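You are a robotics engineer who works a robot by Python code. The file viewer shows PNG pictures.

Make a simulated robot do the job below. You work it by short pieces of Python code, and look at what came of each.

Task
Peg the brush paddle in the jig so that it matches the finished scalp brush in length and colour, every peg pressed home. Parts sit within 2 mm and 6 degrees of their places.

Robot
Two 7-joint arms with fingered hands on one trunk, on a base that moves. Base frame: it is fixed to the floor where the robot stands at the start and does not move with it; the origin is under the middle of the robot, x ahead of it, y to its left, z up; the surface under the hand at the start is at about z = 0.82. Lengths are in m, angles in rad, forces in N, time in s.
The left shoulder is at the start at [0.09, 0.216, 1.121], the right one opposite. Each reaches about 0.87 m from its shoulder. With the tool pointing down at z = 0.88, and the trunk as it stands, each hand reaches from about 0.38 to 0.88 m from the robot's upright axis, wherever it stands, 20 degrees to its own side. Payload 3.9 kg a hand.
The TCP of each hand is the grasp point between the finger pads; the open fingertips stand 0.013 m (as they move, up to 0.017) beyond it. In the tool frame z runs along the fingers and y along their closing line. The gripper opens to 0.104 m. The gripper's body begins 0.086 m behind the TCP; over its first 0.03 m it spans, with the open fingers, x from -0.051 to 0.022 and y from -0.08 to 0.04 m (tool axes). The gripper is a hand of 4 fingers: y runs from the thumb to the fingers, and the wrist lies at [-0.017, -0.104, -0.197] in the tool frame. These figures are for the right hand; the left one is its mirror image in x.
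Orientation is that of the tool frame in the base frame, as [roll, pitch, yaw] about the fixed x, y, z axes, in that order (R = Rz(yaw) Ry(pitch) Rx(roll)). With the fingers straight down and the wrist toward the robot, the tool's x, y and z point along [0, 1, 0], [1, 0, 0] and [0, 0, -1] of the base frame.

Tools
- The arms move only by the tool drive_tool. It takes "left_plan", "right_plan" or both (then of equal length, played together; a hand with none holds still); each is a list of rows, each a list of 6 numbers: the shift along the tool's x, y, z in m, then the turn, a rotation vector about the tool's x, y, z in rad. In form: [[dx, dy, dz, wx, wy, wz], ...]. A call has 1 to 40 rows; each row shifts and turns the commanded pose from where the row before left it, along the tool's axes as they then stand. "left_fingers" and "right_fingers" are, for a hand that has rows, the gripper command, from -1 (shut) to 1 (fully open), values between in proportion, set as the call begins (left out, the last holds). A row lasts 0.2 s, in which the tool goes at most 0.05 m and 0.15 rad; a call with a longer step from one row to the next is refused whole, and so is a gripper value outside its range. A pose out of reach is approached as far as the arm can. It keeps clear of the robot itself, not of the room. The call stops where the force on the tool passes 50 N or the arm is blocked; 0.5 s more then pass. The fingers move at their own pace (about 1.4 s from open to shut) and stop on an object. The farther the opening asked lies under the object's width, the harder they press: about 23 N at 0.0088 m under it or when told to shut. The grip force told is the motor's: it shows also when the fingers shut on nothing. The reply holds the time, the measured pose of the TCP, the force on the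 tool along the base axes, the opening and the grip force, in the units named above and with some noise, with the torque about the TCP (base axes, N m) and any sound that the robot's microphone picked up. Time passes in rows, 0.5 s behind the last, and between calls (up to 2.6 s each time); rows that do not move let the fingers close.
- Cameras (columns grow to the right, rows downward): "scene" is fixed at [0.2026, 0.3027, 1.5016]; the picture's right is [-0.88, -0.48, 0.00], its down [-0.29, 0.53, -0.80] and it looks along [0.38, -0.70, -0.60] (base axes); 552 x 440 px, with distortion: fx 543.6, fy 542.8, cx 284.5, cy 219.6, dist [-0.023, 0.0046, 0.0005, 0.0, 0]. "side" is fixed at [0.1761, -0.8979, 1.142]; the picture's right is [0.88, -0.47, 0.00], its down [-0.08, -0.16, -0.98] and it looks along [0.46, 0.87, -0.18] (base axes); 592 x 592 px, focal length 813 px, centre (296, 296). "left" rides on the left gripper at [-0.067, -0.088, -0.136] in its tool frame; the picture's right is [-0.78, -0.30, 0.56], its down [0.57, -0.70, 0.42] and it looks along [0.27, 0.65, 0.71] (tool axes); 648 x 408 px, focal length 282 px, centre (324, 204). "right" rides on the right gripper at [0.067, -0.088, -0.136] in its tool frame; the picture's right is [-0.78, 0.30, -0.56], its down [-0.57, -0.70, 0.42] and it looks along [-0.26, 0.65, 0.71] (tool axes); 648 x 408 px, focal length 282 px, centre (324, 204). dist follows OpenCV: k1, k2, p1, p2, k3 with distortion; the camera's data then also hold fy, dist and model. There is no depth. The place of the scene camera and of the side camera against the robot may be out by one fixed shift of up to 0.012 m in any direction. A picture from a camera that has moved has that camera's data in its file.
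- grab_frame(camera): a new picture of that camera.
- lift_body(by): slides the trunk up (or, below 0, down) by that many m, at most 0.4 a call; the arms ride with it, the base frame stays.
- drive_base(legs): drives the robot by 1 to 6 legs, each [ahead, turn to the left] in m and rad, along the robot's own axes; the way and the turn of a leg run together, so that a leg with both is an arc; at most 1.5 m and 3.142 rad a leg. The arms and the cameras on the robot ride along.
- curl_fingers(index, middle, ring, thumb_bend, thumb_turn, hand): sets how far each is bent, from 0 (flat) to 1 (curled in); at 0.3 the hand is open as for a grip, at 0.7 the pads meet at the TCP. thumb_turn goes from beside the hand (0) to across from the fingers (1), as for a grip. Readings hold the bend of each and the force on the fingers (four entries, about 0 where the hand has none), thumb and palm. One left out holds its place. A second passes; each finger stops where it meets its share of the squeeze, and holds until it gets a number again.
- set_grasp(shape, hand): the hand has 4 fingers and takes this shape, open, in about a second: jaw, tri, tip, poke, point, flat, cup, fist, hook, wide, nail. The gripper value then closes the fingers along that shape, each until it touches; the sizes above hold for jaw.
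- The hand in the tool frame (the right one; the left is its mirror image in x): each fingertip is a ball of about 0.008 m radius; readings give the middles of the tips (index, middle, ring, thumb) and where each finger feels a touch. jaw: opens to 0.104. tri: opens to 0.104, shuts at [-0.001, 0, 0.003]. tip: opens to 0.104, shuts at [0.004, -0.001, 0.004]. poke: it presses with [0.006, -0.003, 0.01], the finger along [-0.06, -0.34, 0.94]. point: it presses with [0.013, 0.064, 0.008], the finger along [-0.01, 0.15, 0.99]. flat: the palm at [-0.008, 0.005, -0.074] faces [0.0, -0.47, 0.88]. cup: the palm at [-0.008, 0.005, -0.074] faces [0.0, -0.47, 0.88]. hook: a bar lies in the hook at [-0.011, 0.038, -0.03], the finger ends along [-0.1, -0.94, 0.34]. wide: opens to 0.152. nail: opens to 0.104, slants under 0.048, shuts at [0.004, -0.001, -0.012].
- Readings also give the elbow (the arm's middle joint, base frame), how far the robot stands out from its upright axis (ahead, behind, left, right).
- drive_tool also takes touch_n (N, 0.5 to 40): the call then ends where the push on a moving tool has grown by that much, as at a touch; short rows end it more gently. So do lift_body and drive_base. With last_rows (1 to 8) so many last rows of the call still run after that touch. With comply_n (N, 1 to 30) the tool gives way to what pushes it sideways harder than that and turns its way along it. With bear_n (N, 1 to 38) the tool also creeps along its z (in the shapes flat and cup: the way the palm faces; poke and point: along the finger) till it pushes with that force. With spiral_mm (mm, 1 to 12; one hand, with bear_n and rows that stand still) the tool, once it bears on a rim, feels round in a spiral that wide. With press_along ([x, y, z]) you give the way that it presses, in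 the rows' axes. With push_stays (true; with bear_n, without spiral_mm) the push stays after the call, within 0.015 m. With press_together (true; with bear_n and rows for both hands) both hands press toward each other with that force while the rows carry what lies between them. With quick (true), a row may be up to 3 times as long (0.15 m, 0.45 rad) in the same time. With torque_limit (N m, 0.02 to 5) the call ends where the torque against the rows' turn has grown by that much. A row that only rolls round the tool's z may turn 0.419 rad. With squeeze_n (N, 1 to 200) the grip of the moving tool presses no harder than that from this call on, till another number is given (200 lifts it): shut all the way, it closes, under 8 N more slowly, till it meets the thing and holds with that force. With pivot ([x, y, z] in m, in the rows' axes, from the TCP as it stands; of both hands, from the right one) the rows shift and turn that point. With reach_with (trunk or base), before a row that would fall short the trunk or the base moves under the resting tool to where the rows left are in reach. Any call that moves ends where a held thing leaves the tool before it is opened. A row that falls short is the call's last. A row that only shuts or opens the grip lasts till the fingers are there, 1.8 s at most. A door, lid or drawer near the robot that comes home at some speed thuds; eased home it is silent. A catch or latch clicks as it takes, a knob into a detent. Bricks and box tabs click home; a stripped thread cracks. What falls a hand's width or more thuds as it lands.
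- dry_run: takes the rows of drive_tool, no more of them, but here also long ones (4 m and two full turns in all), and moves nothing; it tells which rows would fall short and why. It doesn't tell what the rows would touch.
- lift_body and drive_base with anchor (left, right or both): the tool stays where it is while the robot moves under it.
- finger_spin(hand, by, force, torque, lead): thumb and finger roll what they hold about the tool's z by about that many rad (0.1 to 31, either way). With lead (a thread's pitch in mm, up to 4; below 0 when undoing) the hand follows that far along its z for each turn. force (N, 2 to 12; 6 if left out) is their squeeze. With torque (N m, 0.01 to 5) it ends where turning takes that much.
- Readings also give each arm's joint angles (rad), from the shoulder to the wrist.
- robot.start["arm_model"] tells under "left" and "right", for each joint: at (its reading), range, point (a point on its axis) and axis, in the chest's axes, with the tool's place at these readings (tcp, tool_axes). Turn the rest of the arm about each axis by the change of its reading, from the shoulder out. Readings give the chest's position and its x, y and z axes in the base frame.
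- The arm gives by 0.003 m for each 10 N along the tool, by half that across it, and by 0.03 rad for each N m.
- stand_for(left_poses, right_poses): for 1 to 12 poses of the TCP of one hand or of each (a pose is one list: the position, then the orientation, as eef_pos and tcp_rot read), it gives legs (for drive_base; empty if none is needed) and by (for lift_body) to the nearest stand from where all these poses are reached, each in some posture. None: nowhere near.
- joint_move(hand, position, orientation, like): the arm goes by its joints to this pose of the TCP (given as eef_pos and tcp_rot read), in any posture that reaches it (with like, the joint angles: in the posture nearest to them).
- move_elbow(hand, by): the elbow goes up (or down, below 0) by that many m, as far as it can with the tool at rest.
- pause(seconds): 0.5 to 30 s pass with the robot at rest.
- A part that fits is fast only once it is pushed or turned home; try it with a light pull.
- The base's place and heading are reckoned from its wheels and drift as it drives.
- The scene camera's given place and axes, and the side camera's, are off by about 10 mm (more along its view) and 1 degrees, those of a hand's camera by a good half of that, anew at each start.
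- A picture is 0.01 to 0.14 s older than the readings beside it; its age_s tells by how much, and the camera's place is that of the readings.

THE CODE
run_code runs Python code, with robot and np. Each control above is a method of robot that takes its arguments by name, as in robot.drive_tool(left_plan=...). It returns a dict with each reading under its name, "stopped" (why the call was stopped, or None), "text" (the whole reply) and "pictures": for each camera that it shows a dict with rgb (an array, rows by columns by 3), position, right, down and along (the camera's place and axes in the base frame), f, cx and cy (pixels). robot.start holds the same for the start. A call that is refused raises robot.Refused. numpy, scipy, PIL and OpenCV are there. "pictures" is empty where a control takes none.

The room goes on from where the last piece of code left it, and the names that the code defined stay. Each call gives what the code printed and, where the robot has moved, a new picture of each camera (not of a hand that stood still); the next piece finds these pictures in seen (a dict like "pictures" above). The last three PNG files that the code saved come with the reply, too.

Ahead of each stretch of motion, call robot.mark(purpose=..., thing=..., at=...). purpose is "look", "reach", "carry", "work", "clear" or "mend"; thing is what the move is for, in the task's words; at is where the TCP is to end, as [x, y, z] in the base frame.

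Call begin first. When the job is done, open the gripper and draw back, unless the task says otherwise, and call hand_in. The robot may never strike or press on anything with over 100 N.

Request:
begin()

```text
The code runs in /workdir/runs/start0.
clock: 0.0
left_eef_pos: [0.6056, 0.0294, 1.1559]
left_tcp_rot: [-3.14, 0.0, 1.571]
left_force: [-0.3, -0.8, -0.1]
left_wrist_torque: [0.0, -0.01, 0.01]
left_width: 0.1036
left_finger_force: 0.0
left_shape: jaw
left_bend: [0.3, 0.3, 0.3, 0.3, 0.98]
left_finger forces: [0.0, 0.0, 0.1, 0.1, 0.0, 0.0]
left_fingertips: [[-0.0121, 0.0594, 0.0025], [0.0115, 0.0604, 0.0046], [0.0353, 0.0598, 0.001], [0.0001, -0.0603, 0.0012]]
left_joint angles: [1.796, 0.866, -1.045, 1.337, -1.808, 1.59, -2.304]
left_elbow: [0.3383, 0.3209, 1.2327]
right_eef_pos: [0.4159, -0.4403, 1.1463]
right_tcp_rot: [3.141, 0.0, 1.57]
right_force: [-0.4, 0.4, 0.0]
right_wrist_torque: [0.01, 0.0, -0.02]
right_width: 0.1035
right_finger_force: 0.1
right_shape: jaw
right_bend: [0.3, 0.3, 0.3, 0.3, 0.98]
right_finger forces: [0.0, 0.1, 0.1, 0.0, 0.0, 0.0]
right_fingertips: [[0.0129, 0.0588, 0.0032], [-0.0107, 0.0589, 0.0042], [-0.0346, 0.0589, 0.0], [-0.0001, -0.0593, 0.0014]]
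right_joint angles: [0.281, 1.253, 0.712, 2.121, 1.429, -2.005, 0.417]
right_elbow: [0.139, -0.5008, 1.0372]
trunk travel left (down, up): [-0.55, 0.39]
robot x, y, heading: [-0.0007, 0.0001, -0.003]
stands out: [0.683, 0.235, 0.395, 0.573]
chest position: [0.0005, -0.0002, 1.0969]
chest axes: [[1.0, 0.0, -0.0002], [0.0, 1.0, 0.0001], [0.0002, -0.0001, 1.0]]
at 0 s; pictures: scene, right, left, side
```

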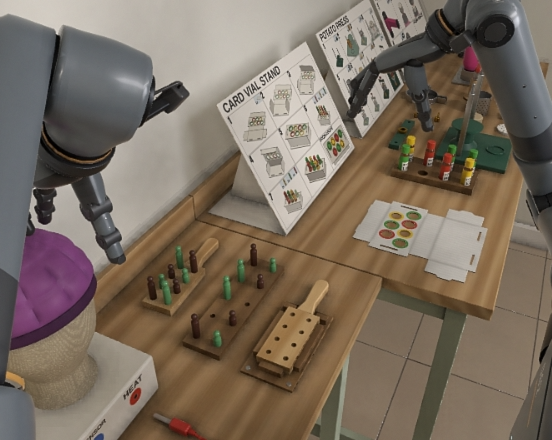

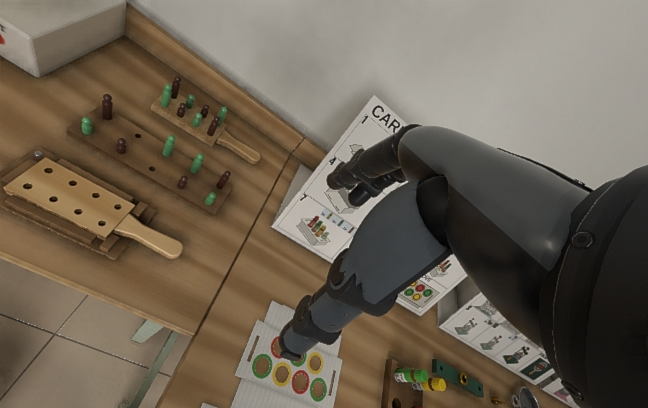

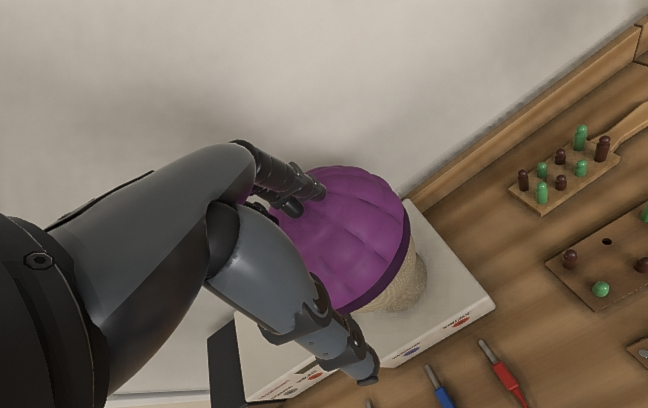

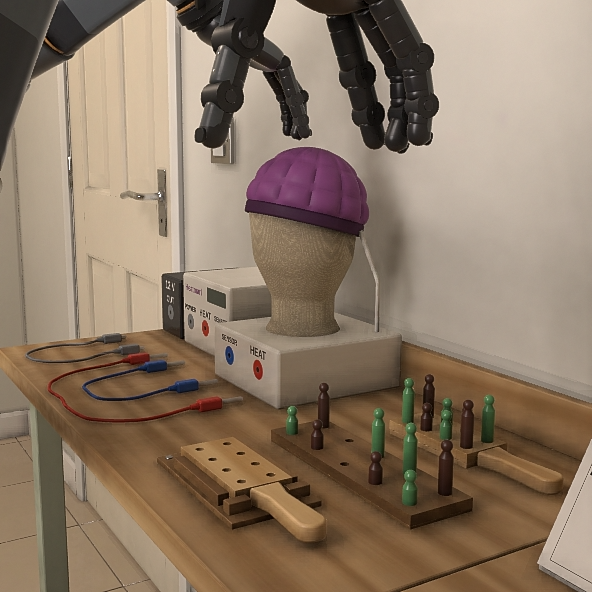

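```python
import numpy as np, cv2
from PIL import Image
S=robot.start
print(S.keys())
for k,v in S['pictures'].items():
    print(k,{a:(b if a!='rgb' else b.shape) for a,b in v.items()})
def crop(img,box,s,name):
    x0,y0,x1,y1=box
    im=cv2.resize(img[y0:y1,x0:x1],None,fx=s,fy=s,interpolation=cv2.INTER_CUBIC)
    Image.fromarray(im).save(name)
P=S['pictures']
crop(P['scene']['rgb'],(130,220,350,400),5,'a.png')
crop(P['side']['rgb'],(140,360,580,560),3,'b.png')
crop(P['right']['rgb'],(0,60,280,280),4,'c.png')
print(S['arm_model'])
```

```text
dict_keys(['stopped', 'text', 'clock', 'left_eef_pos', 'left_tcp_rot', 'left_force', 'left_wrist_torque', 'left_width', 'left_finger_force', 'left_shape', 'left_bend', 'left_finger forces', 'left_fingertips', 'left_joint angles', 'left_elbow', 'right_eef_pos', 'right_tcp_rot', 'right_force', 'right_wrist_torque', 'right_width', 'right_finger_force', 'right_shape', 'right_bend', 'right_finger forces', 'right_fingertips', 'right_joint angles', 'right_elbow', 'trunk travel left (down, up)', 'robot x, y, heading', 'stands out', 'chest position', 'chest axes', 'pictures', 'arm_model'])
scene {'position': array([0.2026, 0.3027, 1.5016]), 'right': array([-0.8781, -0.4785,  0.    ]), 'down': array([-0.2865,  0.5257, -0.801 ]), 'along': array([ 0.3833, -0.7033, -0.5987]), 'f': 543.6, 'cx': 284.5, 'cy': 219.6, 'fy': 542.8, 'dist': array([-0.023 ,  0.0046,  0.0005,  0.    ,  0.    ]), 'model': 'radial', 'age_s': 0.103, 'rgb': (440, 552, 3)}
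right {'position': array([ 0.329 , -0.3734,  1.2811]), 'right': array([ 0.2952, -0.7764,  0.5569]), 'down': array([-0.702 , -0.5716, -0.4248]), 'along': array([ 0.648 , -0.2655, -0.7138]), 'f': 281.8, 'cx': 324.0, 'cy': 204.0, 'age_s': 0.102, 'rgb': (408, 648, 3)}
left {'position': array([ 0.5177, -0.0384,  1.2933]), 'right': array([-0.2973, -0.7754, -0.5571]), 'down': array([-0.7012,  0.5733, -0.4238]), 'along': array([ 0.6479,  0.2647, -0.7143]), 'f': 281.8, 'cx': 324.0, 'cy': 204.0, 'age_s': 0.084, 'rgb': (408, 648, 3)}
side {'position': array([ 0.1761, -0.8979,  1.142 ]), 'right': array([ 0.8833, -0.4689,  0.    ]), 'down': array([-0.0843, -0.1588, -0.9837]), 'along': array([ 0.4612,  0.8689, -0.1798]), 'f': 813.3, 'cx': 296.0, 'cy': 296.0, 'age_s': 0.105, 'rgb': (592, 592, 3)}
{'left': {'at': [1.79612, 0.86568, -1.04632, 1.33622, -1.80903, 1.59087, -2.30401], 'range': [[-1.15192, 2.96706], [-0.40143, 2.56563], [-2.56563, 2.56563], [0.03491, 2.51327], [-2.86234, 2.86234], [-2.00713, 2.00713], [-3.00197, 3.00197]], 'point': [[0.0698, 0.1537, 0.0001], [0.0898, 0.2158, 0.0241], [0.1612, 0.2553, 0.0535], [0.3379, 0.3217, 0.1324], [0.4163, 0.26, 0.1855], [0.5008, 0.0466, 0.255], [0.5339, 0.0466, 0.2111]], 'axis': [[0.0001, -0.9554, -0.2954], [-0.2237, -0.2879, 0.9312], [-0.8228, -0.4564, -0.3387], [0.4553, -0.1724, -0.8735], [-0.5222, 0.7429, -0.4188], [0.5934, 0.6692, 0.4472], [-0.6019, 0.0001, 0.7985]], 'slides': [False, False, False, False, False, False, False], 'tcp': [0.6053, 0.0298, 0.0585], 'tool_axes': [[0.0, 1.0, -0.0001], [1.0, 0.0, 0.0002], [0.0002, -0.0001, -1.0]]}, 'right': {'at': [0.28117, 1.25332, 0.71262, 2.12145, 1.42977, -2.00486, 0.41661], 'range': [[-1.15192, 2.96706], [-0.40143, 2.56563], [-2.56563, 2.56563], [0.03491, 2.51327], [-2.86234, 2.86234], [-2.00713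, 2.00713], [-3.00197, 3.00197]], 'point': [[0.0698, -0.1534, 0.0001], [0.0755, -0.2227, 0.0009], [0.0895, -0.3045, -0.0243], [0.1392, -0.4999, -0.0592], [0.197, -0.4861, 0.037], [0.3117, -0.4573, 0.2456], [0.3448, -0.4573, 0.2017]], 'axis': [[-0.0001, -0.9553, 0.2956], [-0.9607, -0.082, -0.2652], [0.1607, -0.9433, -0.2904], [-0.7994, -0.297, 0.5223], [0.4093, 0.3673, 0.8352], [0.3232, -0.9144, 0.2437], [0.602, -0.0001, -0.7985]], 'slides': [False, False, False, False, False, False, False], 'tcp': [0.4162, -0.4405, 0.0491], 'tool_axes': [[0.0, 1.0, -0.0001], [1.0, 0.0, 0.0002], [0.0002, -0.0001, -1.0]]}}
at 0 s; pictures: a.png, b.png, c.png
```

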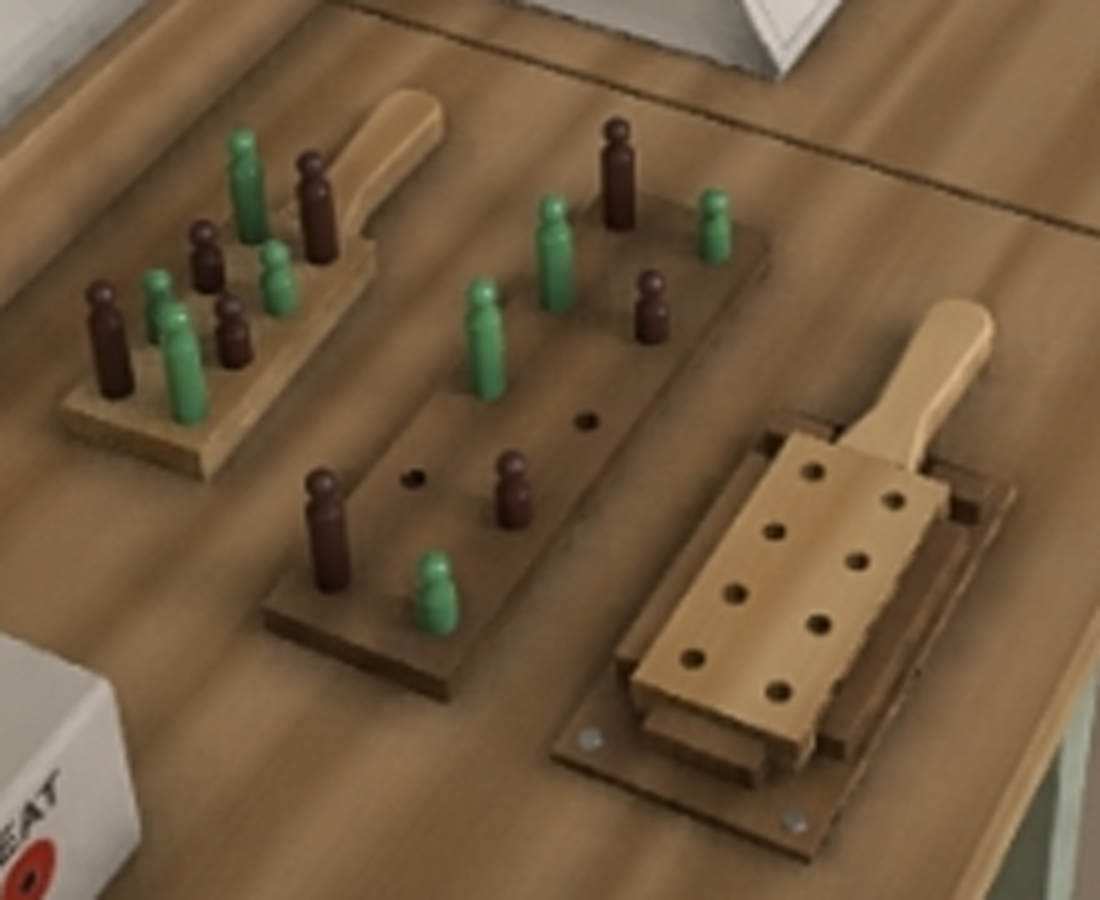

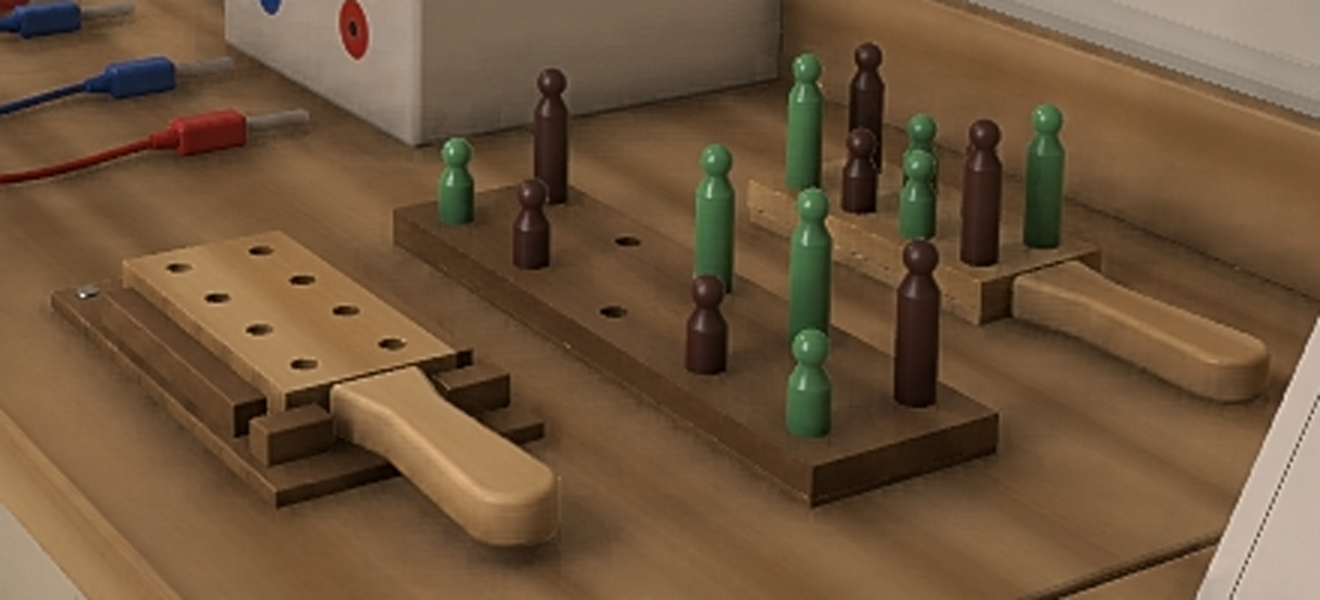

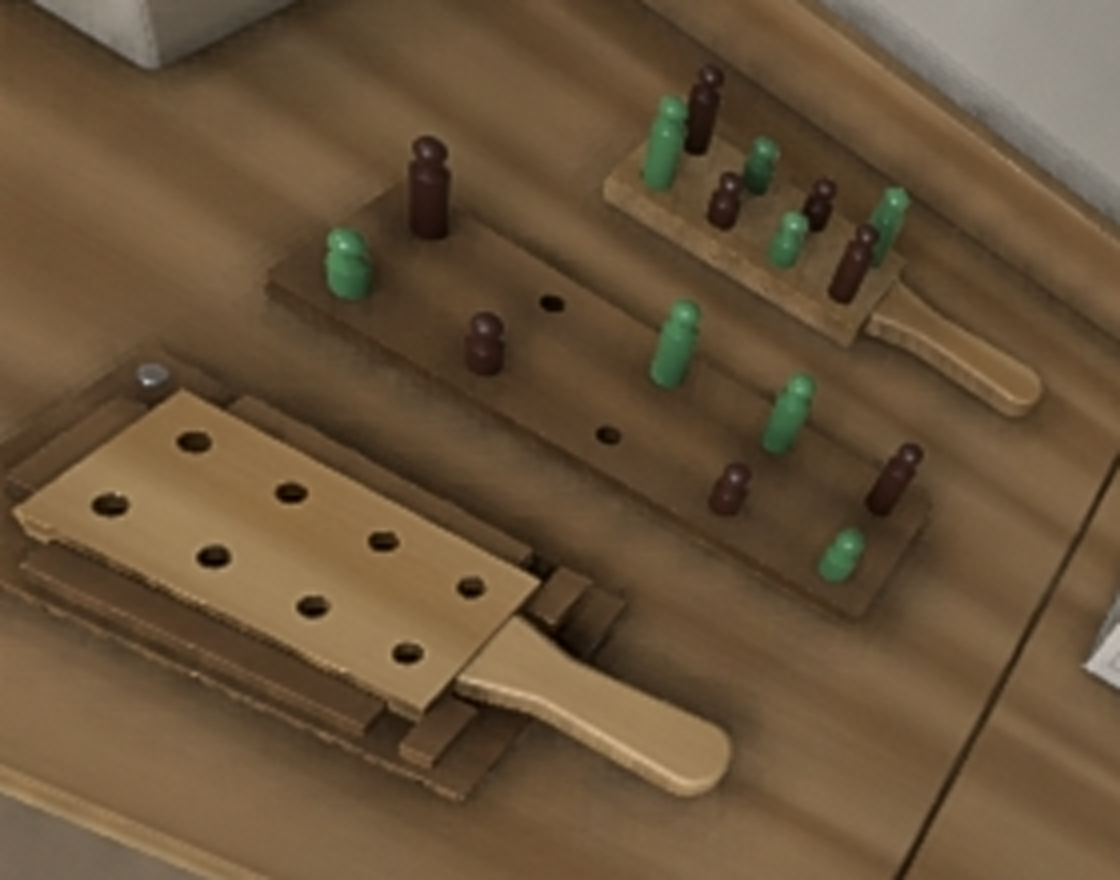

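```python
def grab(cam,n=6):
    L=[robot.grab_frame(camera=cam) for i in range(n)]
    ps=[l['pictures'][cam] if 'pictures' in l else l for l in L]
    p=dict(ps[-1])
    p['rgb']=np.clip(np.mean([q['rgb'].astype(float) for q in ps],0)+.5,0,255).astype(np.uint8)
    for k in ['position','right','down','along']:
        p[k]=np.mean([q[k] for q in ps],0)
    return p
r=robot.grab_frame(camera='left')
print({k:(v if k!='pictures' else list(v)) for k,v in r.items()})
V0={c:grab(c) for c in ['scene','side','left','right']}
crop(V0['left']['rgb'],(480,90,648,380),4,'a.png')
crop(V0['scene']['rgb'],(130,220,350,400),5,'b.png')
crop(V0['right']['rgb'],(0,60,280,280),4,'c.png')
```

```text
{'stopped': None, 'text': 'taken', 'taken': '', 'pictures': ['left']}
at 0 s; pictures: a.png, b.png, c.png
```

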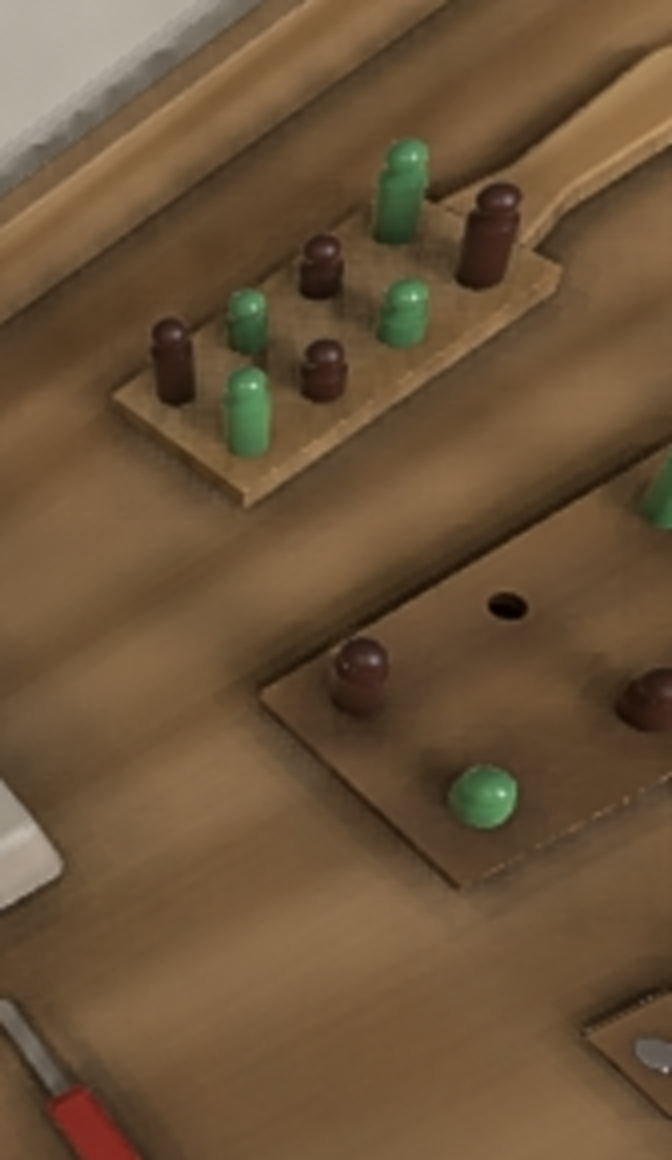

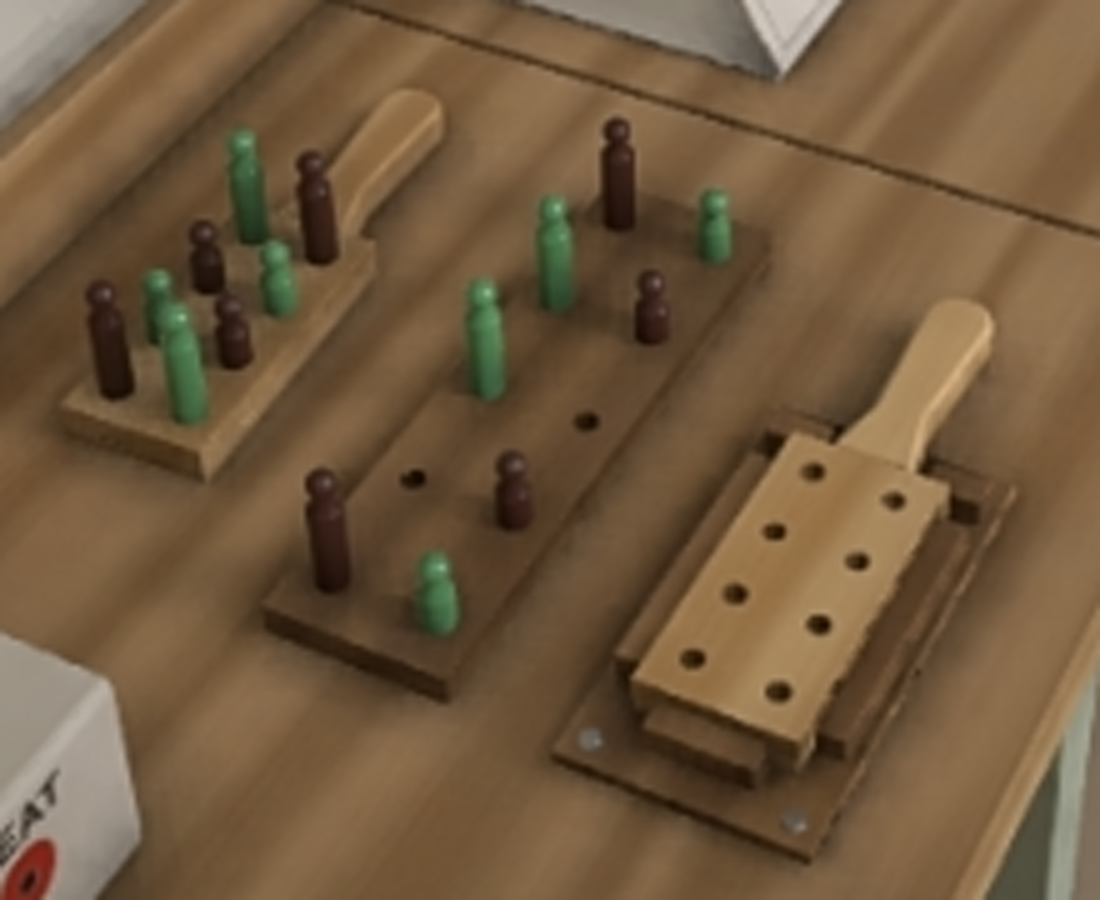

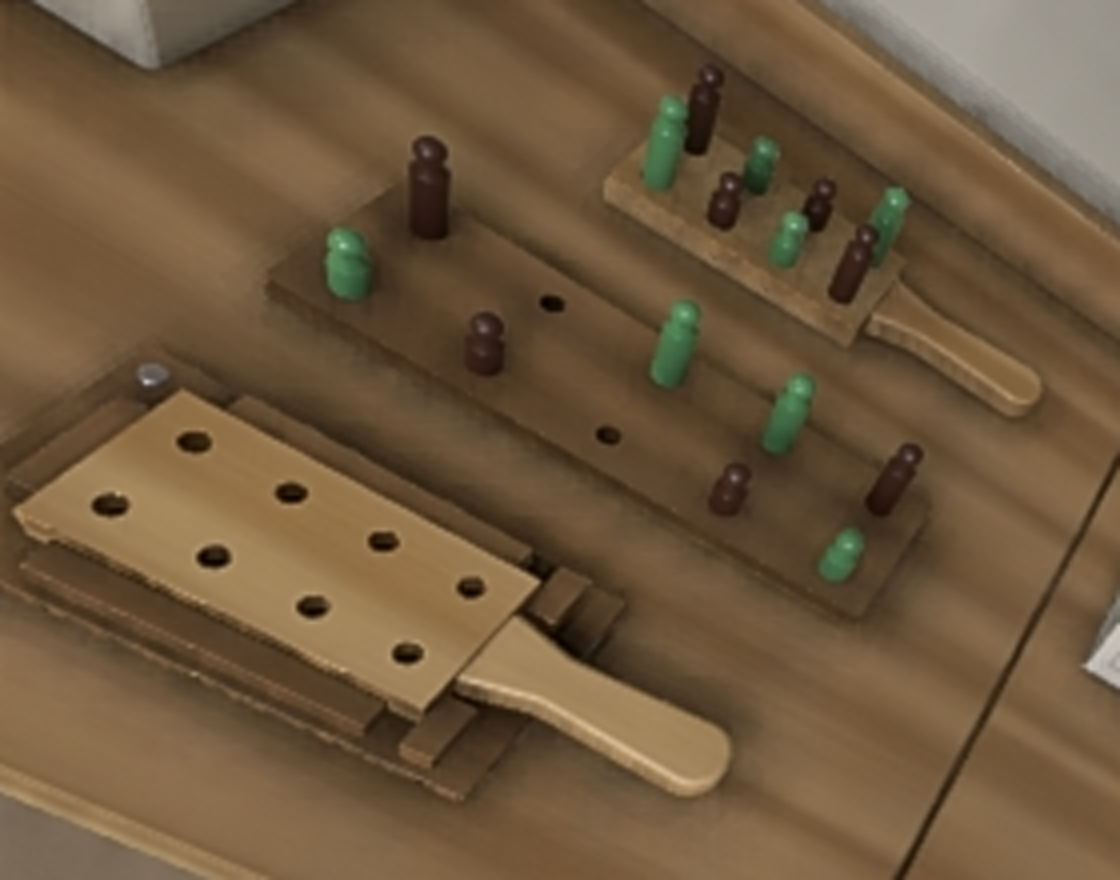

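```python
from scipy.optimize import least_squares
from scipy.spatial.transform import Rotation as Rot
np.set_printoptions(precision=4,suppress=True,linewidth=150)
def cv(d,x0,y0,s): return {k:np.array([x0+(v[0]+.5)/s,y0+(v[1]+.5)/s]) for k,v in d.items()}
O0={}
O0['scene']=cv(dict(H0f=(692,658),H0n=(778,691),H1f=(735,594),H1n=(819,624),H2f=(774,531),H2n=(857,561),H3f=(813,471),H3n=(894,500),Rf1=(413,479),Rn2=(586,422),
 Pf0=(322,483),Pn0=(435,565),Pn1=(512,464),Pf2=(483,292),Pf3=(553,210),Pn3=(651,283),Pf4=(617,131),Pn4=(714,201),
 S0f=(102,294),S0n=(175,315),S1f=(158,282),S1n=(230,305),S2f=(204,233),S2n=(276,253),S3f=(243,142),S3n=(312,164)),130,220,5)
O0['side']=cv(dict(H0n=(179,268),H0f=(261,251),H1n=(217,298),H1f=(302,280),H2n=(259,329),H2f=(346,311),H3n=(304,364),H3f=(392,344),Rf1=(627,241),Rn2=(613,312),
 Pf0=(551,83),Pn0=(456,153),Pn1=(531,194),Pf2=(715,160),Pf3=(812,204),Pn3=(707,292),Pf4=(919,257),Pn4=(810,348),
 S0n=(805,68),S0f=(867,57),S1n=(860,143),S1f=(921,129),S2n=(920,165),S3n=(984,134),S3f=(1046,119)),140,360,3)
O0['right']=cv(dict(H0f=(194,441),H0n=(110,504),H1f=(291,492),H1n=(213,556),H2f=(383,541),H2n=(313,606),H3f=(470,587),H3n=(407,653),Rf1=(552,303),Rn2=(608,435),
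 Pf0=(429,151),Pn0=(344,243),Pn1=(485,326),Pf2=(685,313),Pf3=(801,386),Pn3=(737,475),Pf4=(910,456),Pn4=(850,542),
 S0n=(673,109),S0f=(711,76),S1n=(729,184),S1f=(765,149),S2n=(795,223),S2f=(824,190),S3n=(866,236),S3f=(897,198)),0,60,4)
O0['left']=cv(dict(Rf1=(508,605),Pf0=(363,659),Pn0=(487,790),S0f=(171,334),S0n=(247,385),S1f=(247,305),S1n=(325,356),S2f=(323,251),S2n=(407,296),S3f=(409,156),S3n=(500,200)),480,90,4)
def camRT(p,d=np.zeros(6)):
    R=np.array([p['right'],p['down'],p['along']]).T
    U,_,Vt=np.linalg.svd(R);R=U@Vt
    return R@Rot.from_rotvec(d[3:]).as_matrix(), np.array(p['position'])+R@d[:3]
def proj(p,X,d=np.zeros(6)):
    R,t=camRT(p,d)
    c=(np.atleast_2d(X)-t)@R
    x=c[:,0]/c[:,2];y=c[:,1]/c[:,2]
    if 'dist' in p and p['dist'] is not None:
        k1,k2,p1,p2,k3=p['dist'];r2=x*x+y*y;g=1+k1*r2+k2*r2*r2+k3*r2**3
        x,y=x*g+2*p1*x*y+p2*(r2+2*x*x),y*g+p1*(r2+2*y*y)+2*p2*x*y
    return np.c_[p['f']*x+p['cx'],p.get('fy',p['f'])*y+p['cy']]
names=sorted(O0['scene'])
cams=['scene','side','right','left']
sig={'scene':[.012]*3+[.015]*3,'side':[.012]*3+[.015]*3,'right':[.004]*3+[.007]*3,'left':[.004]*3+[.007]*3}
def res(x):
    D={c:x[6*i:6*i+6] for i,c in enumerate(cams)}
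    X=dict(zip(names,x[24:].reshape(-1,3)))
    r=[]
    for c in cams:
        ks=list(O0[c]);r+=list(((proj(V0[c],np.array([X[k] for k in ks]),D[c])-np.array([O0[c][k] for k in ks]))/.3).ravel())
        r+=list(D[c]/sig[c])
    for grp in (['H%d%s'%(i,s) for i in range(4) for s in 'nf'],['Pf0','Pf2','Pf3','Pf4'],['Pn0','Pn1','Pn3','Pn4'],['Rf1','Rn2'],['S0n','S0f','S3n','S3f']):
        z=np.array([X[k][2] for k in grp]);r+=list((z-z.mean())/.0003)
    return np.array(r)
x0=np.r_[np.zeros(24),np.tile([.55,-.25,.85],len(names))]
sol=least_squares(res,x0)
print(sol.cost,len(sol.fun))
D0={c:sol.x[6*i:6*i+6] for i,c in enumerate(cams)}
X0=dict(zip(names,sol.x[24:].reshape(-1,3)))
for c in cams:print(c,D0[c])
for k in names:print(k,X0[k])
```

```text
28.194721947739502 222
scene [-0.0065  0.0122 -0.0143  0.0175  0.0064 -0.0109]
side [ 0.0035  0.0062  0.0227 -0.0037 -0.0067 -0.0053]
right [-0.0011  0.0031 -0.004   0.0006 -0.0019 -0.003 ]
left [ 0.0019 -0.0053  0.0013 -0.0003  0.0001  0.0003]
H0f [ 0.4854 -0.1666  0.8379]
H0n [ 0.4558 -0.1683  0.8379]
H1f [ 0.4871 -0.1964  0.8379]
H1n [ 0.4572 -0.198   0.8379]
H2f [ 0.4889 -0.2262  0.8379]
H2n [ 0.4591 -0.2278  0.838 ]
H3f [ 0.4904 -0.256   0.8379]
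H3n [ 0.4608 -0.2577  0.838 ]
Pf0 [ 0.6076 -0.145   0.8732]
Pf2 [ 0.613  -0.2443  0.8734]
Pf3 [ 0.6162 -0.2936  0.8735]
Pf4 [ 0.6189 -0.3434  0.8732]
Pn0 [ 0.568  -0.1471  0.8536]
Pn1 [ 0.571  -0.1968  0.8535]
Pn3 [ 0.5768 -0.2961  0.8533]
Pn4 [ 0.5795 -0.3456  0.8535]
Rf1 [ 0.6106 -0.1948  0.8294]
Rn2 [ 0.574  -0.2463  0.8292]
S0f [ 0.7234 -0.1778  0.8763]
S0n [ 0.6938 -0.1806  0.8766]
S1f [ 0.7264 -0.2074  0.8567]
S1n [ 0.6968 -0.2101  0.8565]
S2f [ 0.7293 -0.2369  0.856 ]
S2n [ 0.7    -0.2401  0.857 ]
S3f [ 0.7321 -0.2667  0.8766]
S3n [ 0.7029 -0.2695  0.8763]
at 0 s; pictures: none, as the robot has not moved
```

```python
robot.mark(purpose="reach",thing="short brown peg",at=[0.571,-0.197,0.843])
r=robot.set_grasp(shape="tip",hand="right")
print(r['text'])
p=grab('side',2);crop(p['rgb'],(150,0,480,200),3,'a.png')
p=grab('scene',2);crop(p['rgb'],(330,0,500,150),5,'b.png')
```

```text
clock: 0.9
left_eef_pos: [0.6055, 0.0293, 1.156]
left_tcp_rot: [-3.14, 0.0, 1.571]
left_force: [0.0, 0.3, 0.1]
left_wrist_torque: [-0.02, 0.01, 0.02]
left_width: 0.1036
left_finger_force: 0.0
left_shape: jaw
left_bend: [0.3, 0.3, 0.3, 0.3, 0.98]
left_finger forces: [0.1, 0.0, 0.0, 0.0, 0.0, 0.0]
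left_fingertips: [[-0.0121, 0.0594, 0.0025], [0.0115, 0.0604, 0.0046], [0.0353, 0.0598, 0.001], [0.0001, -0.0603, 0.0012]]
left_joint angles: [1.796, 0.866, -1.045, 1.337, -1.808, 1.59, -2.304]
left_elbow: [0.3383, 0.3209, 1.2327]
right_eef_pos: [0.4158, -0.4403, 1.1464]
right_tcp_rot: [3.141, 0.0, 1.57]
right_force: [-0.4, 0.9, -0.7]
right_wrist_torque: [-0.01, 0.02, -0.03]
right_width: 0.0985
right_finger_force: 0.1
right_shape: tip
right_bend: [0.32, 0.9, 0.93, 0.3, 0.98]
right_finger forces: [0.1, 0.0, 0.0, 0.1, 0.0, 0.0]
right_fingertips: [[0.0127, 0.0583, 0.0032], [-0.0108, -0.0037, -0.0414], [-0.0295, -0.0072, -0.0507], [-0.0001, -0.0593, 0.0014]]
right_joint angles: [0.281, 1.253, 0.712, 2.122, 1.429, -2.005, 0.417]
right_elbow: [0.139, -0.5008, 1.0372]
trunk travel left (down, up): [-0.55, 0.39]
robot x, y, heading: [-0.0007, 0.0001, -0.003]
stands out: [0.683, 0.235, 0.395, 0.573]
chest position: [0.0004, -0.0002, 1.0969]
chest axes: [[1.0, 0.0, -0.0001], [0.0, 1.0, 0.0001], [0.0001, -0.0001, 1.0]]
at 1 s; pictures: scene, right, side, a.png, b.png
```

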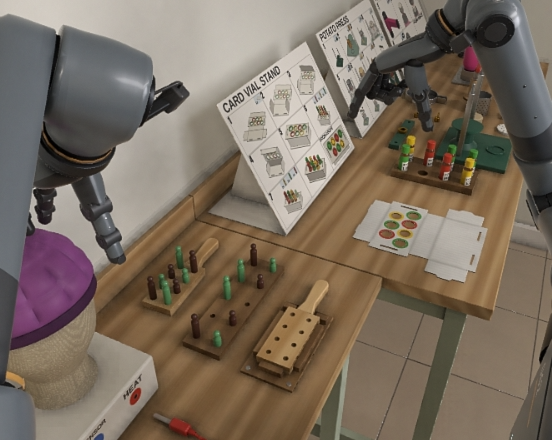

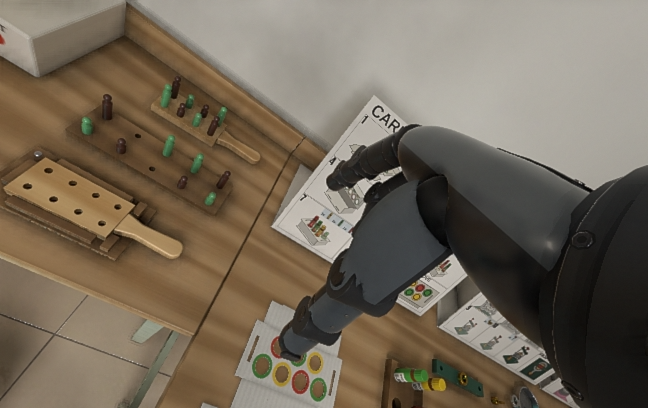

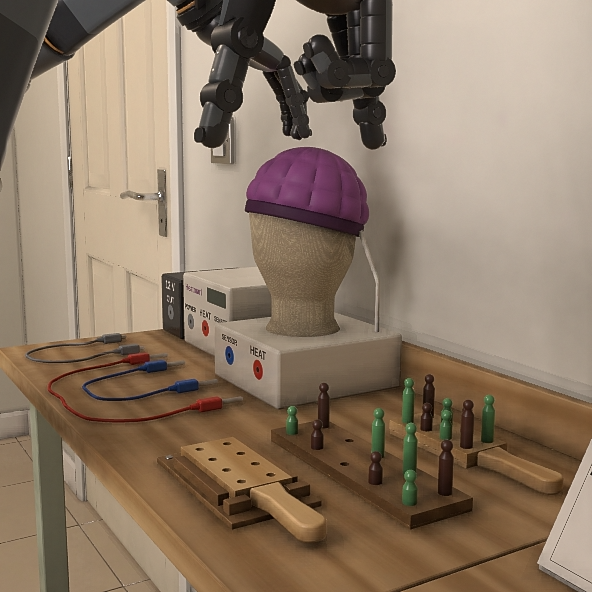

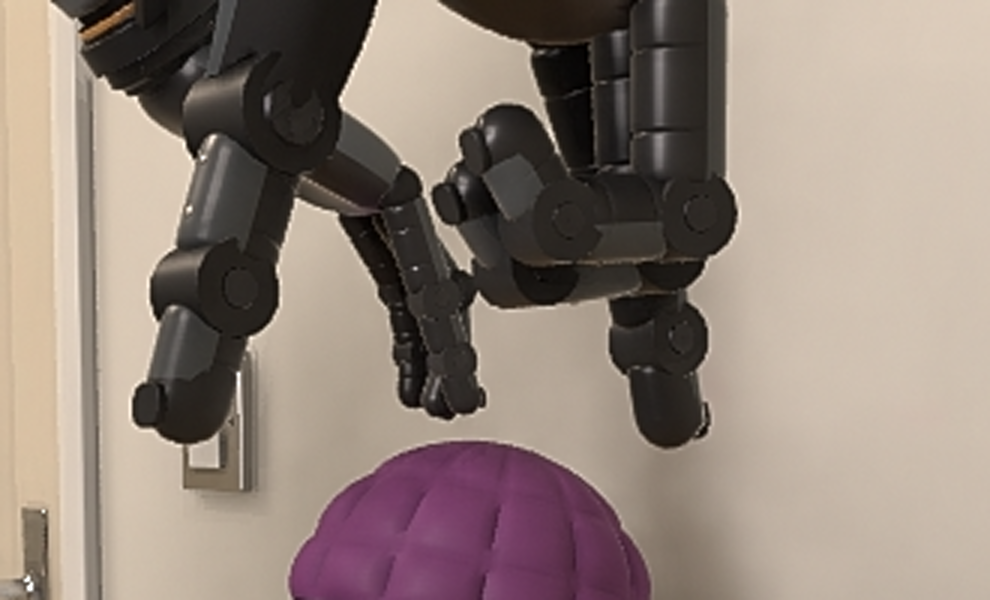

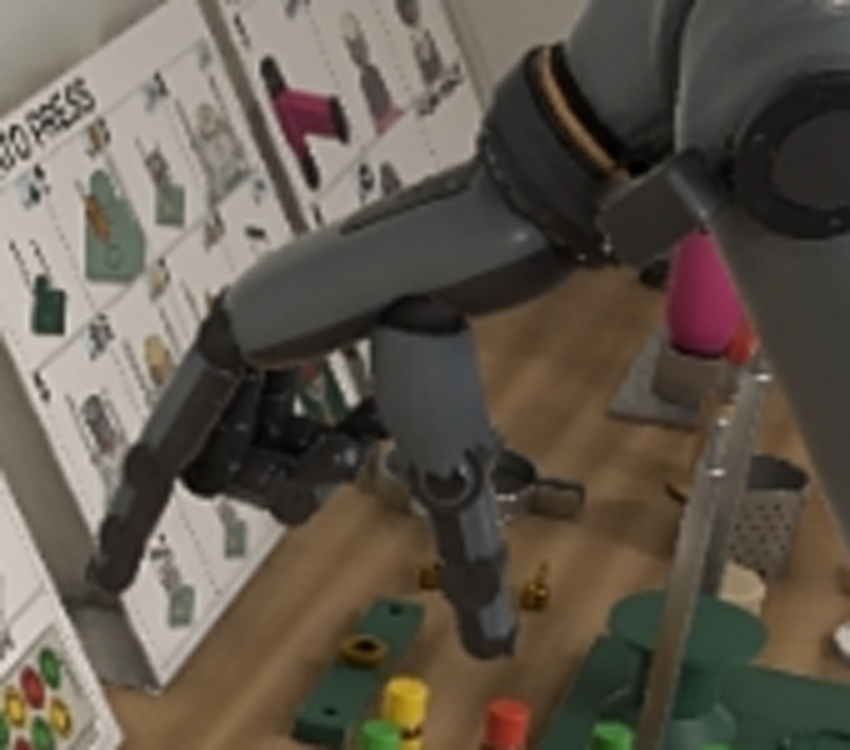

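```python
last=r
def Rof(rpy): return Rot.from_euler('xyz',rpy).as_matrix()
def Rpsi(deg):
    a=np.radians(deg);return np.array([[-np.sin(a),np.cos(a),0],[np.cos(a),np.sin(a),0],[0,0,-1]]).T
def pose(r): return np.array(r['right_eef_pos']),Rof(r['right_tcp_rot'])
def torows(p,R,poses):
    rows=[]
    for q,Q in poses:
        rows.append([float(v) for v in np.r_[R.T@(q-p),Rot.from_matrix(R.T@Q).as_rotvec()]]);p,R=np.array(q),Q
    return rows
p,R=pose(last)
seq=[([.578,-.346,.90],-52),([.578,-.346,.845],-52),([.487,-.196,.89],-52),([.487,-.196,.853],-52),([.457,-.198,.853],-62),([.568,-.147,.845],-52),([.458,-.228,.853],-52),([.456,-.168,.873],-52),([.461,-.258,.873],-52),([.619,-.343,.865],-52)]
d=robot.dry_run(right_plan=torows(p,R,[(np.array(a),Rpsi(b)) for a,b in seq]))
print(d['text'])
def tri(obs):
    f=lambda X:np.concatenate([proj(V0[c],X,D0[c])[0]-np.array(u) for c,u in obs.items()])
    s=least_squares(f,[.6,0,.9]);return s.x,s.fun
def onz(p,u,z,d=np.zeros(6)):
    s=least_squares(lambda xy:proj(p,np.r_[xy,z],d)[0]-np.array(u),[.55,-.2]);return np.r_[s.x,z]
print('box corner',tri({'side':(280,408),'right':(38,77)}))
print('head',tri({'side':(308,205),'left':(338,240)}))
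print('poster corner',onz(V0['scene'],(286,235),.818,D0['scene']),tri({'scene':(305,42),'right':(374,96)}),tri({'scene':(217,103),'right':(374,96)}))
```

```text
every row is in reach
right fingertips at the last pose, as now bent (base frame): [[0.665, -0.381, 0.862], [0.609, -0.348, 0.906], [0.592, -0.356, 0.916], [0.583, -0.296, 0.864]]
box corner (array([ 0.6058, -0.0409,  0.8195]), array([-0.6193,  0.2109,  0.5697, -0.467 ]))
head (array([0.6877, 0.0472, 1.0537]), array([-2.073 ,  0.9239, -0.3033, -1.8518]))
poster corner [ 0.6172 -0.4666  0.818 ] (array([ 0.5533, -0.4194,  1.188 ]), array([ 5.8289, 33.4458, 14.1644, -8.7903])) (array([ 0.7621, -0.4556,  1.0791]), array([ 0.3432,  1.5053,  1.0513, -0.7026]))
at 1 s; pictures: scene, side
```

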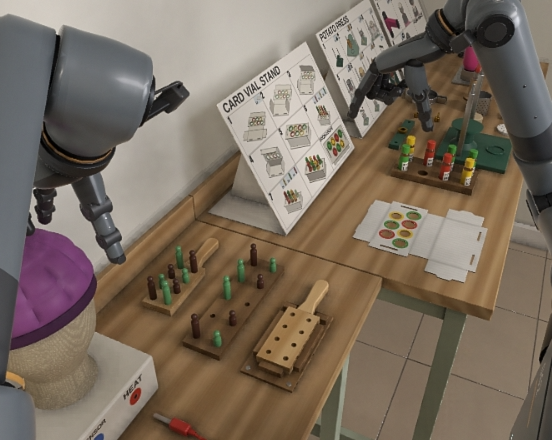

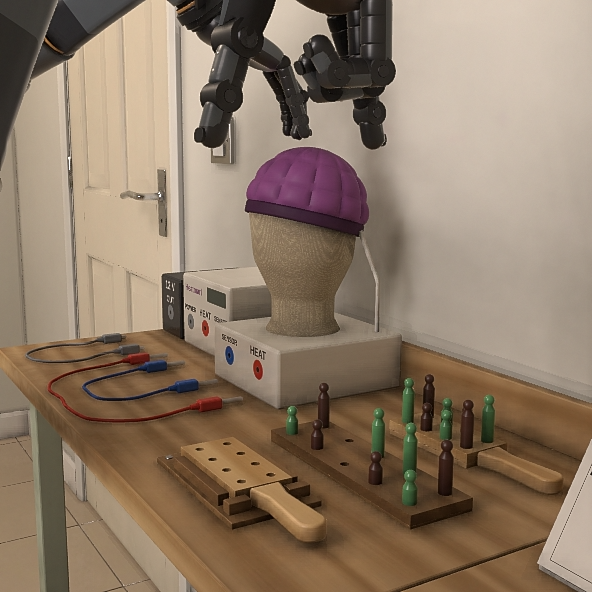

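```python
from scipy.spatial.transform import Slerp
LOG=[]
def path(p,R,way,Rend,vmax=.04,wmax=.12,n=None,rspan=(0,1)):
    # smooth (Bezier) path through control points, eased in and out
    C=np.array([p]+[np.array(w,float) for w in way])
    def bez(t):
        Q=C.copy()
        while len(Q)>1:Q=Q[:-1]*(1-t)+Q[1:]*t
        return Q[0]
    ts=np.linspace(0,1,400);B=np.array([bez(t) for t in ts]);s=np.r_[0,np.cumsum(np.linalg.norm(np.diff(B,axis=0),axis=1))]
    ang=np.linalg.norm(Rot.from_matrix(R.T@Rend).as_rotvec())
    if n is None:n=int(max(2,np.ceil(1.5*s[-1]/vmax),np.ceil(1.5*ang/wmax/(rspan[1]-rspan[0]))))
    sl=Slerp([0,1],Rot.from_matrix([R,Rend]));out=[]
    for i in range(1,n+1):
        u=i/n;e=u*u*(3-2*u)
        q=np.array([np.interp(e*s[-1],s,B[:,k]) for k in range(3)])
        v=np.clip((u-rspan[0])/(rspan[1]-rspan[0]),0,1);v=v*v*(3-2*v)
        out.append((q,sl(v).as_matrix()))
    return out
def show(r):
    p,R=pose(r)
    print('t',r['clock'],'stopped',r['stopped'],'pos',p,'psi %.2f'%np.degrees(np.arctan2(R[1,1],R[0,1])),'zaxis',R[:,2],'F',r['right_force'],'T',r['right_wrist_torque'],'w',r['right_width'],'grip',r['right_finger_force'],r['right_finger forces'])
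    print('  tips',r['right_fingertips'][0],r['right_fingertips'][3],'q',r['right_joint angles'])
    ex=[l for l in r['text'].split('\n') if not l.startswith(('left_','right_','clock','trunk','robot x','stands','chest'))]
    if ex:print('  ',ex)
def drive(poses,start=None,**kw):
    global last,CMD
    p,R=start if start is not None else CMD
    r=robot.drive_tool(right_plan=torows(p,R,poses),**kw)
    last=r;LOG.append(r);CMD=(np.array(poses[-1][0]),poses[-1][1]);show(r);return r
CMD=pose(last)
VIEWS=[dict(r=last,right=grab('right',3),side=grab('side',3),scene=grab('scene',3))]
PIN=np.array([.004,-.001,0])
R1=Rpsi(-52)
tgt=np.r_[X0['Pn4'][:2],.903]-R1@PIN
robot.mark(purpose="reach",thing="short green peg",at=[float(tgt[0]),float(tgt[1]),0.846])
r=drive(path(*CMD,[tgt+[-.02,-.01,.12],tgt],R1),right_fingers=-0.5)
print(r['text']);print(tgt)
```

```text
t 3.7 stopped None pos [ 0.5766 -0.3496  0.9015] psi -51.73 zaxis [-0.0055 -0.0011 -1.    ] F [0.2, -0.9, -0.9] T [-0.01, 0.02, -0.01] w 0.0247 grip 0.1 [0.0, 0.1, 0.1, 0.1, 0.0, 0.0]
  tips [0.0082, 0.0195, 0.0038] [-0.0009, -0.0222, 0.0026] q [0.661, 1.25, -0.665, 2.032, 0.74, -1.726, 1.658]
   ["right joints allow a turn about the tool's z of: [1.396, -4.363]"]
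clock: 3.7
left_eef_pos: [0.6059, 0.0293, 1.1558]
left_tcp_rot: [-3.14, 0.0, 1.571]
left_force: [-0.2, -0.5, 0.1]
left_wrist_torque: [0.02, 0.01, -0.01]
left_width: 0.1036
left_finger_force: 0.1
left_shape: jaw
left_bend: [0.3, 0.3, 0.3, 0.3, 0.98]
left_finger forces: [0.1, 0.0, 0.0, 0.0, 0.0, 0.0]
left_fingertips: [[-0.0121, 0.0594, 0.0025], [0.0115, 0.0604, 0.0046], [0.0353, 0.0598, 0.001], [0.0001, -0.0603, 0.0012]]
left_joint angles: [1.794, 0.866, -1.047, 1.339, -1.81, 1.59, -2.302]
left_elbow: [0.3383, 0.3209, 1.2327]
right_eef_pos: [0.5766, -0.3496, 0.9015]
right_tcp_rot: [-3.139, 0.005, 0.668]
right_force: [0.2, -0.9, -0.9]
right_wrist_torque: [-0.01, 0.02, -0.01]
right_width: 0.0247
right_finger_force: 0.1
right_shape: tip
right_bend: [0.61, 0.93, 0.95, 0.61, 1.0]
right_finger forces: [0.0, 0.1, 0.1, 0.1, 0.0, 0.0]
right_fingertips: [[0.0082, 0.0195, 0.0038], [-0.0112, -0.0028, -0.0456], [-0.0301, -0.0074, -0.0536], [-0.0009, -0.0222, 0.0026]]
right_joint angles: [0.661, 1.25, -0.665, 2.032, 0.74, -1.726, 1.658]
right_elbow: [0.2123, -0.4743, 1.0431]
right joints allow a turn about the tool's z of: [1.396, -4.363]
trunk travel left (down, up): [-0.55, 0.39]
robot x, y, heading: [-0.0007, 0.0001, -0.003]
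stands out: [0.683, 0.235, 0.395, 0.549]
chest position: [0.0006, 0.0004, 1.0978]
chest axes: [[1.0, 0.0, -0.0003], [0.0, 1.0, 0.0002], [0.0003, -0.0002, 1.0]]
[ 0.577  -0.3489  0.903 ]
at 4 s; pictures: scene, right, side
```

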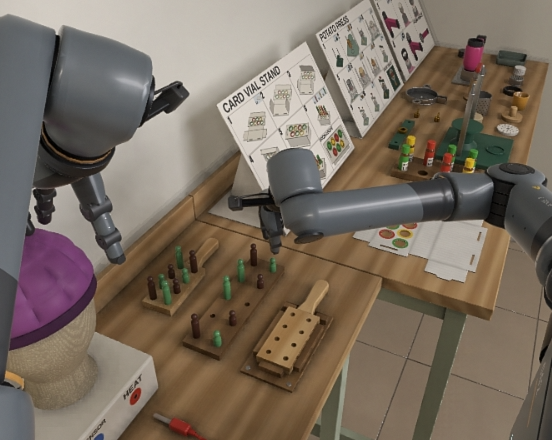

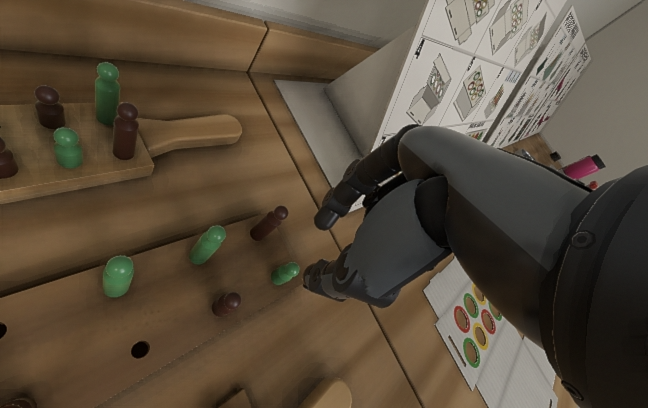

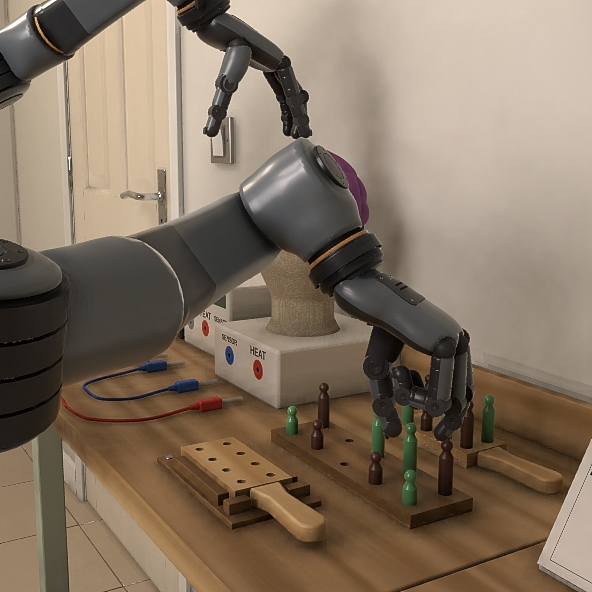

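```python
p0,R0=pose(S);Rc,tc=camRT(S['pictures']['right'])
MR=R0.T@Rc;Mt=R0.T@(tc-p0);print(MR,Mt)
def tcp_from(pic):
    Rc,tc=camRT(pic);R=Rc@MR.T;return tc-R@Mt,R
def snap(n=3):
    v=dict(r=last,right=grab('right',n),side=grab('side',n),scene=grab('scene',n));VIEWS.append(v)
    v['p'],v['R']=tcp_from(v['right']);print('view',len(VIEWS)-1,v['p'],v['R'][:,2],np.degrees(np.arctan2(v['R'][1,1],v['R'][0,1])));return v
VIEWS[0]['p'],VIEWS[0]['R']=tcp_from(VIEWS[0]['right'])
v=snap()
def overlay(pic,d,box,s,name,pts={},balls={},gain=1.0):
    x0,y0,x1,y1=box
    im=cv2.resize(pic['rgb'][y0:y1,x0:x1],None,fx=s,fy=s,interpolation=cv2.INTER_CUBIC)
    if gain!=1: im=(255*(im/255.)**(1/gain)).astype(np.uint8)
    im=np.ascontiguousarray(im)
    f=lambda X:((proj(pic,X,d)-[x0,y0])*s-.5)
    for k,X in pts.items():
        u=f(X)[0]
        if np.abs(u).max()<5000:cv2.drawMarker(im,tuple(int(round(a)) for a in u),(255,255,0),cv2.MARKER_CROSS,7,1)
    R,t=camRT(pic,d)
    for k,(X,rad) in balls.items():
        w=X-t;w/=np.linalg.norm(w);a=np.cross(w,[0,0,1.]);a/=np.linalg.norm(a);b=np.cross(w,a)
        th=np.linspace(0,2*np.pi,36,endpoint=False)
        for u in f(X+rad*(np.outer(np.cos(th),a)+np.outer(np.sin(th),b))):
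            if np.abs(u).max()<5000:cv2.circle(im,tuple(int(round(q)) for q in u),1,(0,255,255),-1)
    Image.fromarray(im).save(name)
def tipsW(v): 
    T=np.array(v['r']['right_fingertips']);return v['p']+T@v['R'].T
def tipballs(v): return {i:(t,.008) for i,t in enumerate(tipsW(v)) if i in(0,3)}
overlay(v['right'],D0['right'],(80,170,380,380),4,'a.png',X0,tipballs(v),1.5)
overlay(v['side'],D0['side'],(340,340,500,520),6,'b.png',X0,tipballs(v),1.5)
overlay(v['right'],D0['right'],(0,40,200,200),5,'c.png',X0,{},1.5)
```

```text
[[-0.7761 -0.5722 -0.265 ]
 [ 0.2962 -0.7018  0.6479]
 [-0.5567  0.4244  0.7142]] [ 0.0668 -0.0869 -0.1349]
view 1 [ 0.5755 -0.3484  0.9021] [-0.0052 -0.0006 -1.    ] -51.70666642679956
at 4 s; pictures: a.png, b.png, c.png
```

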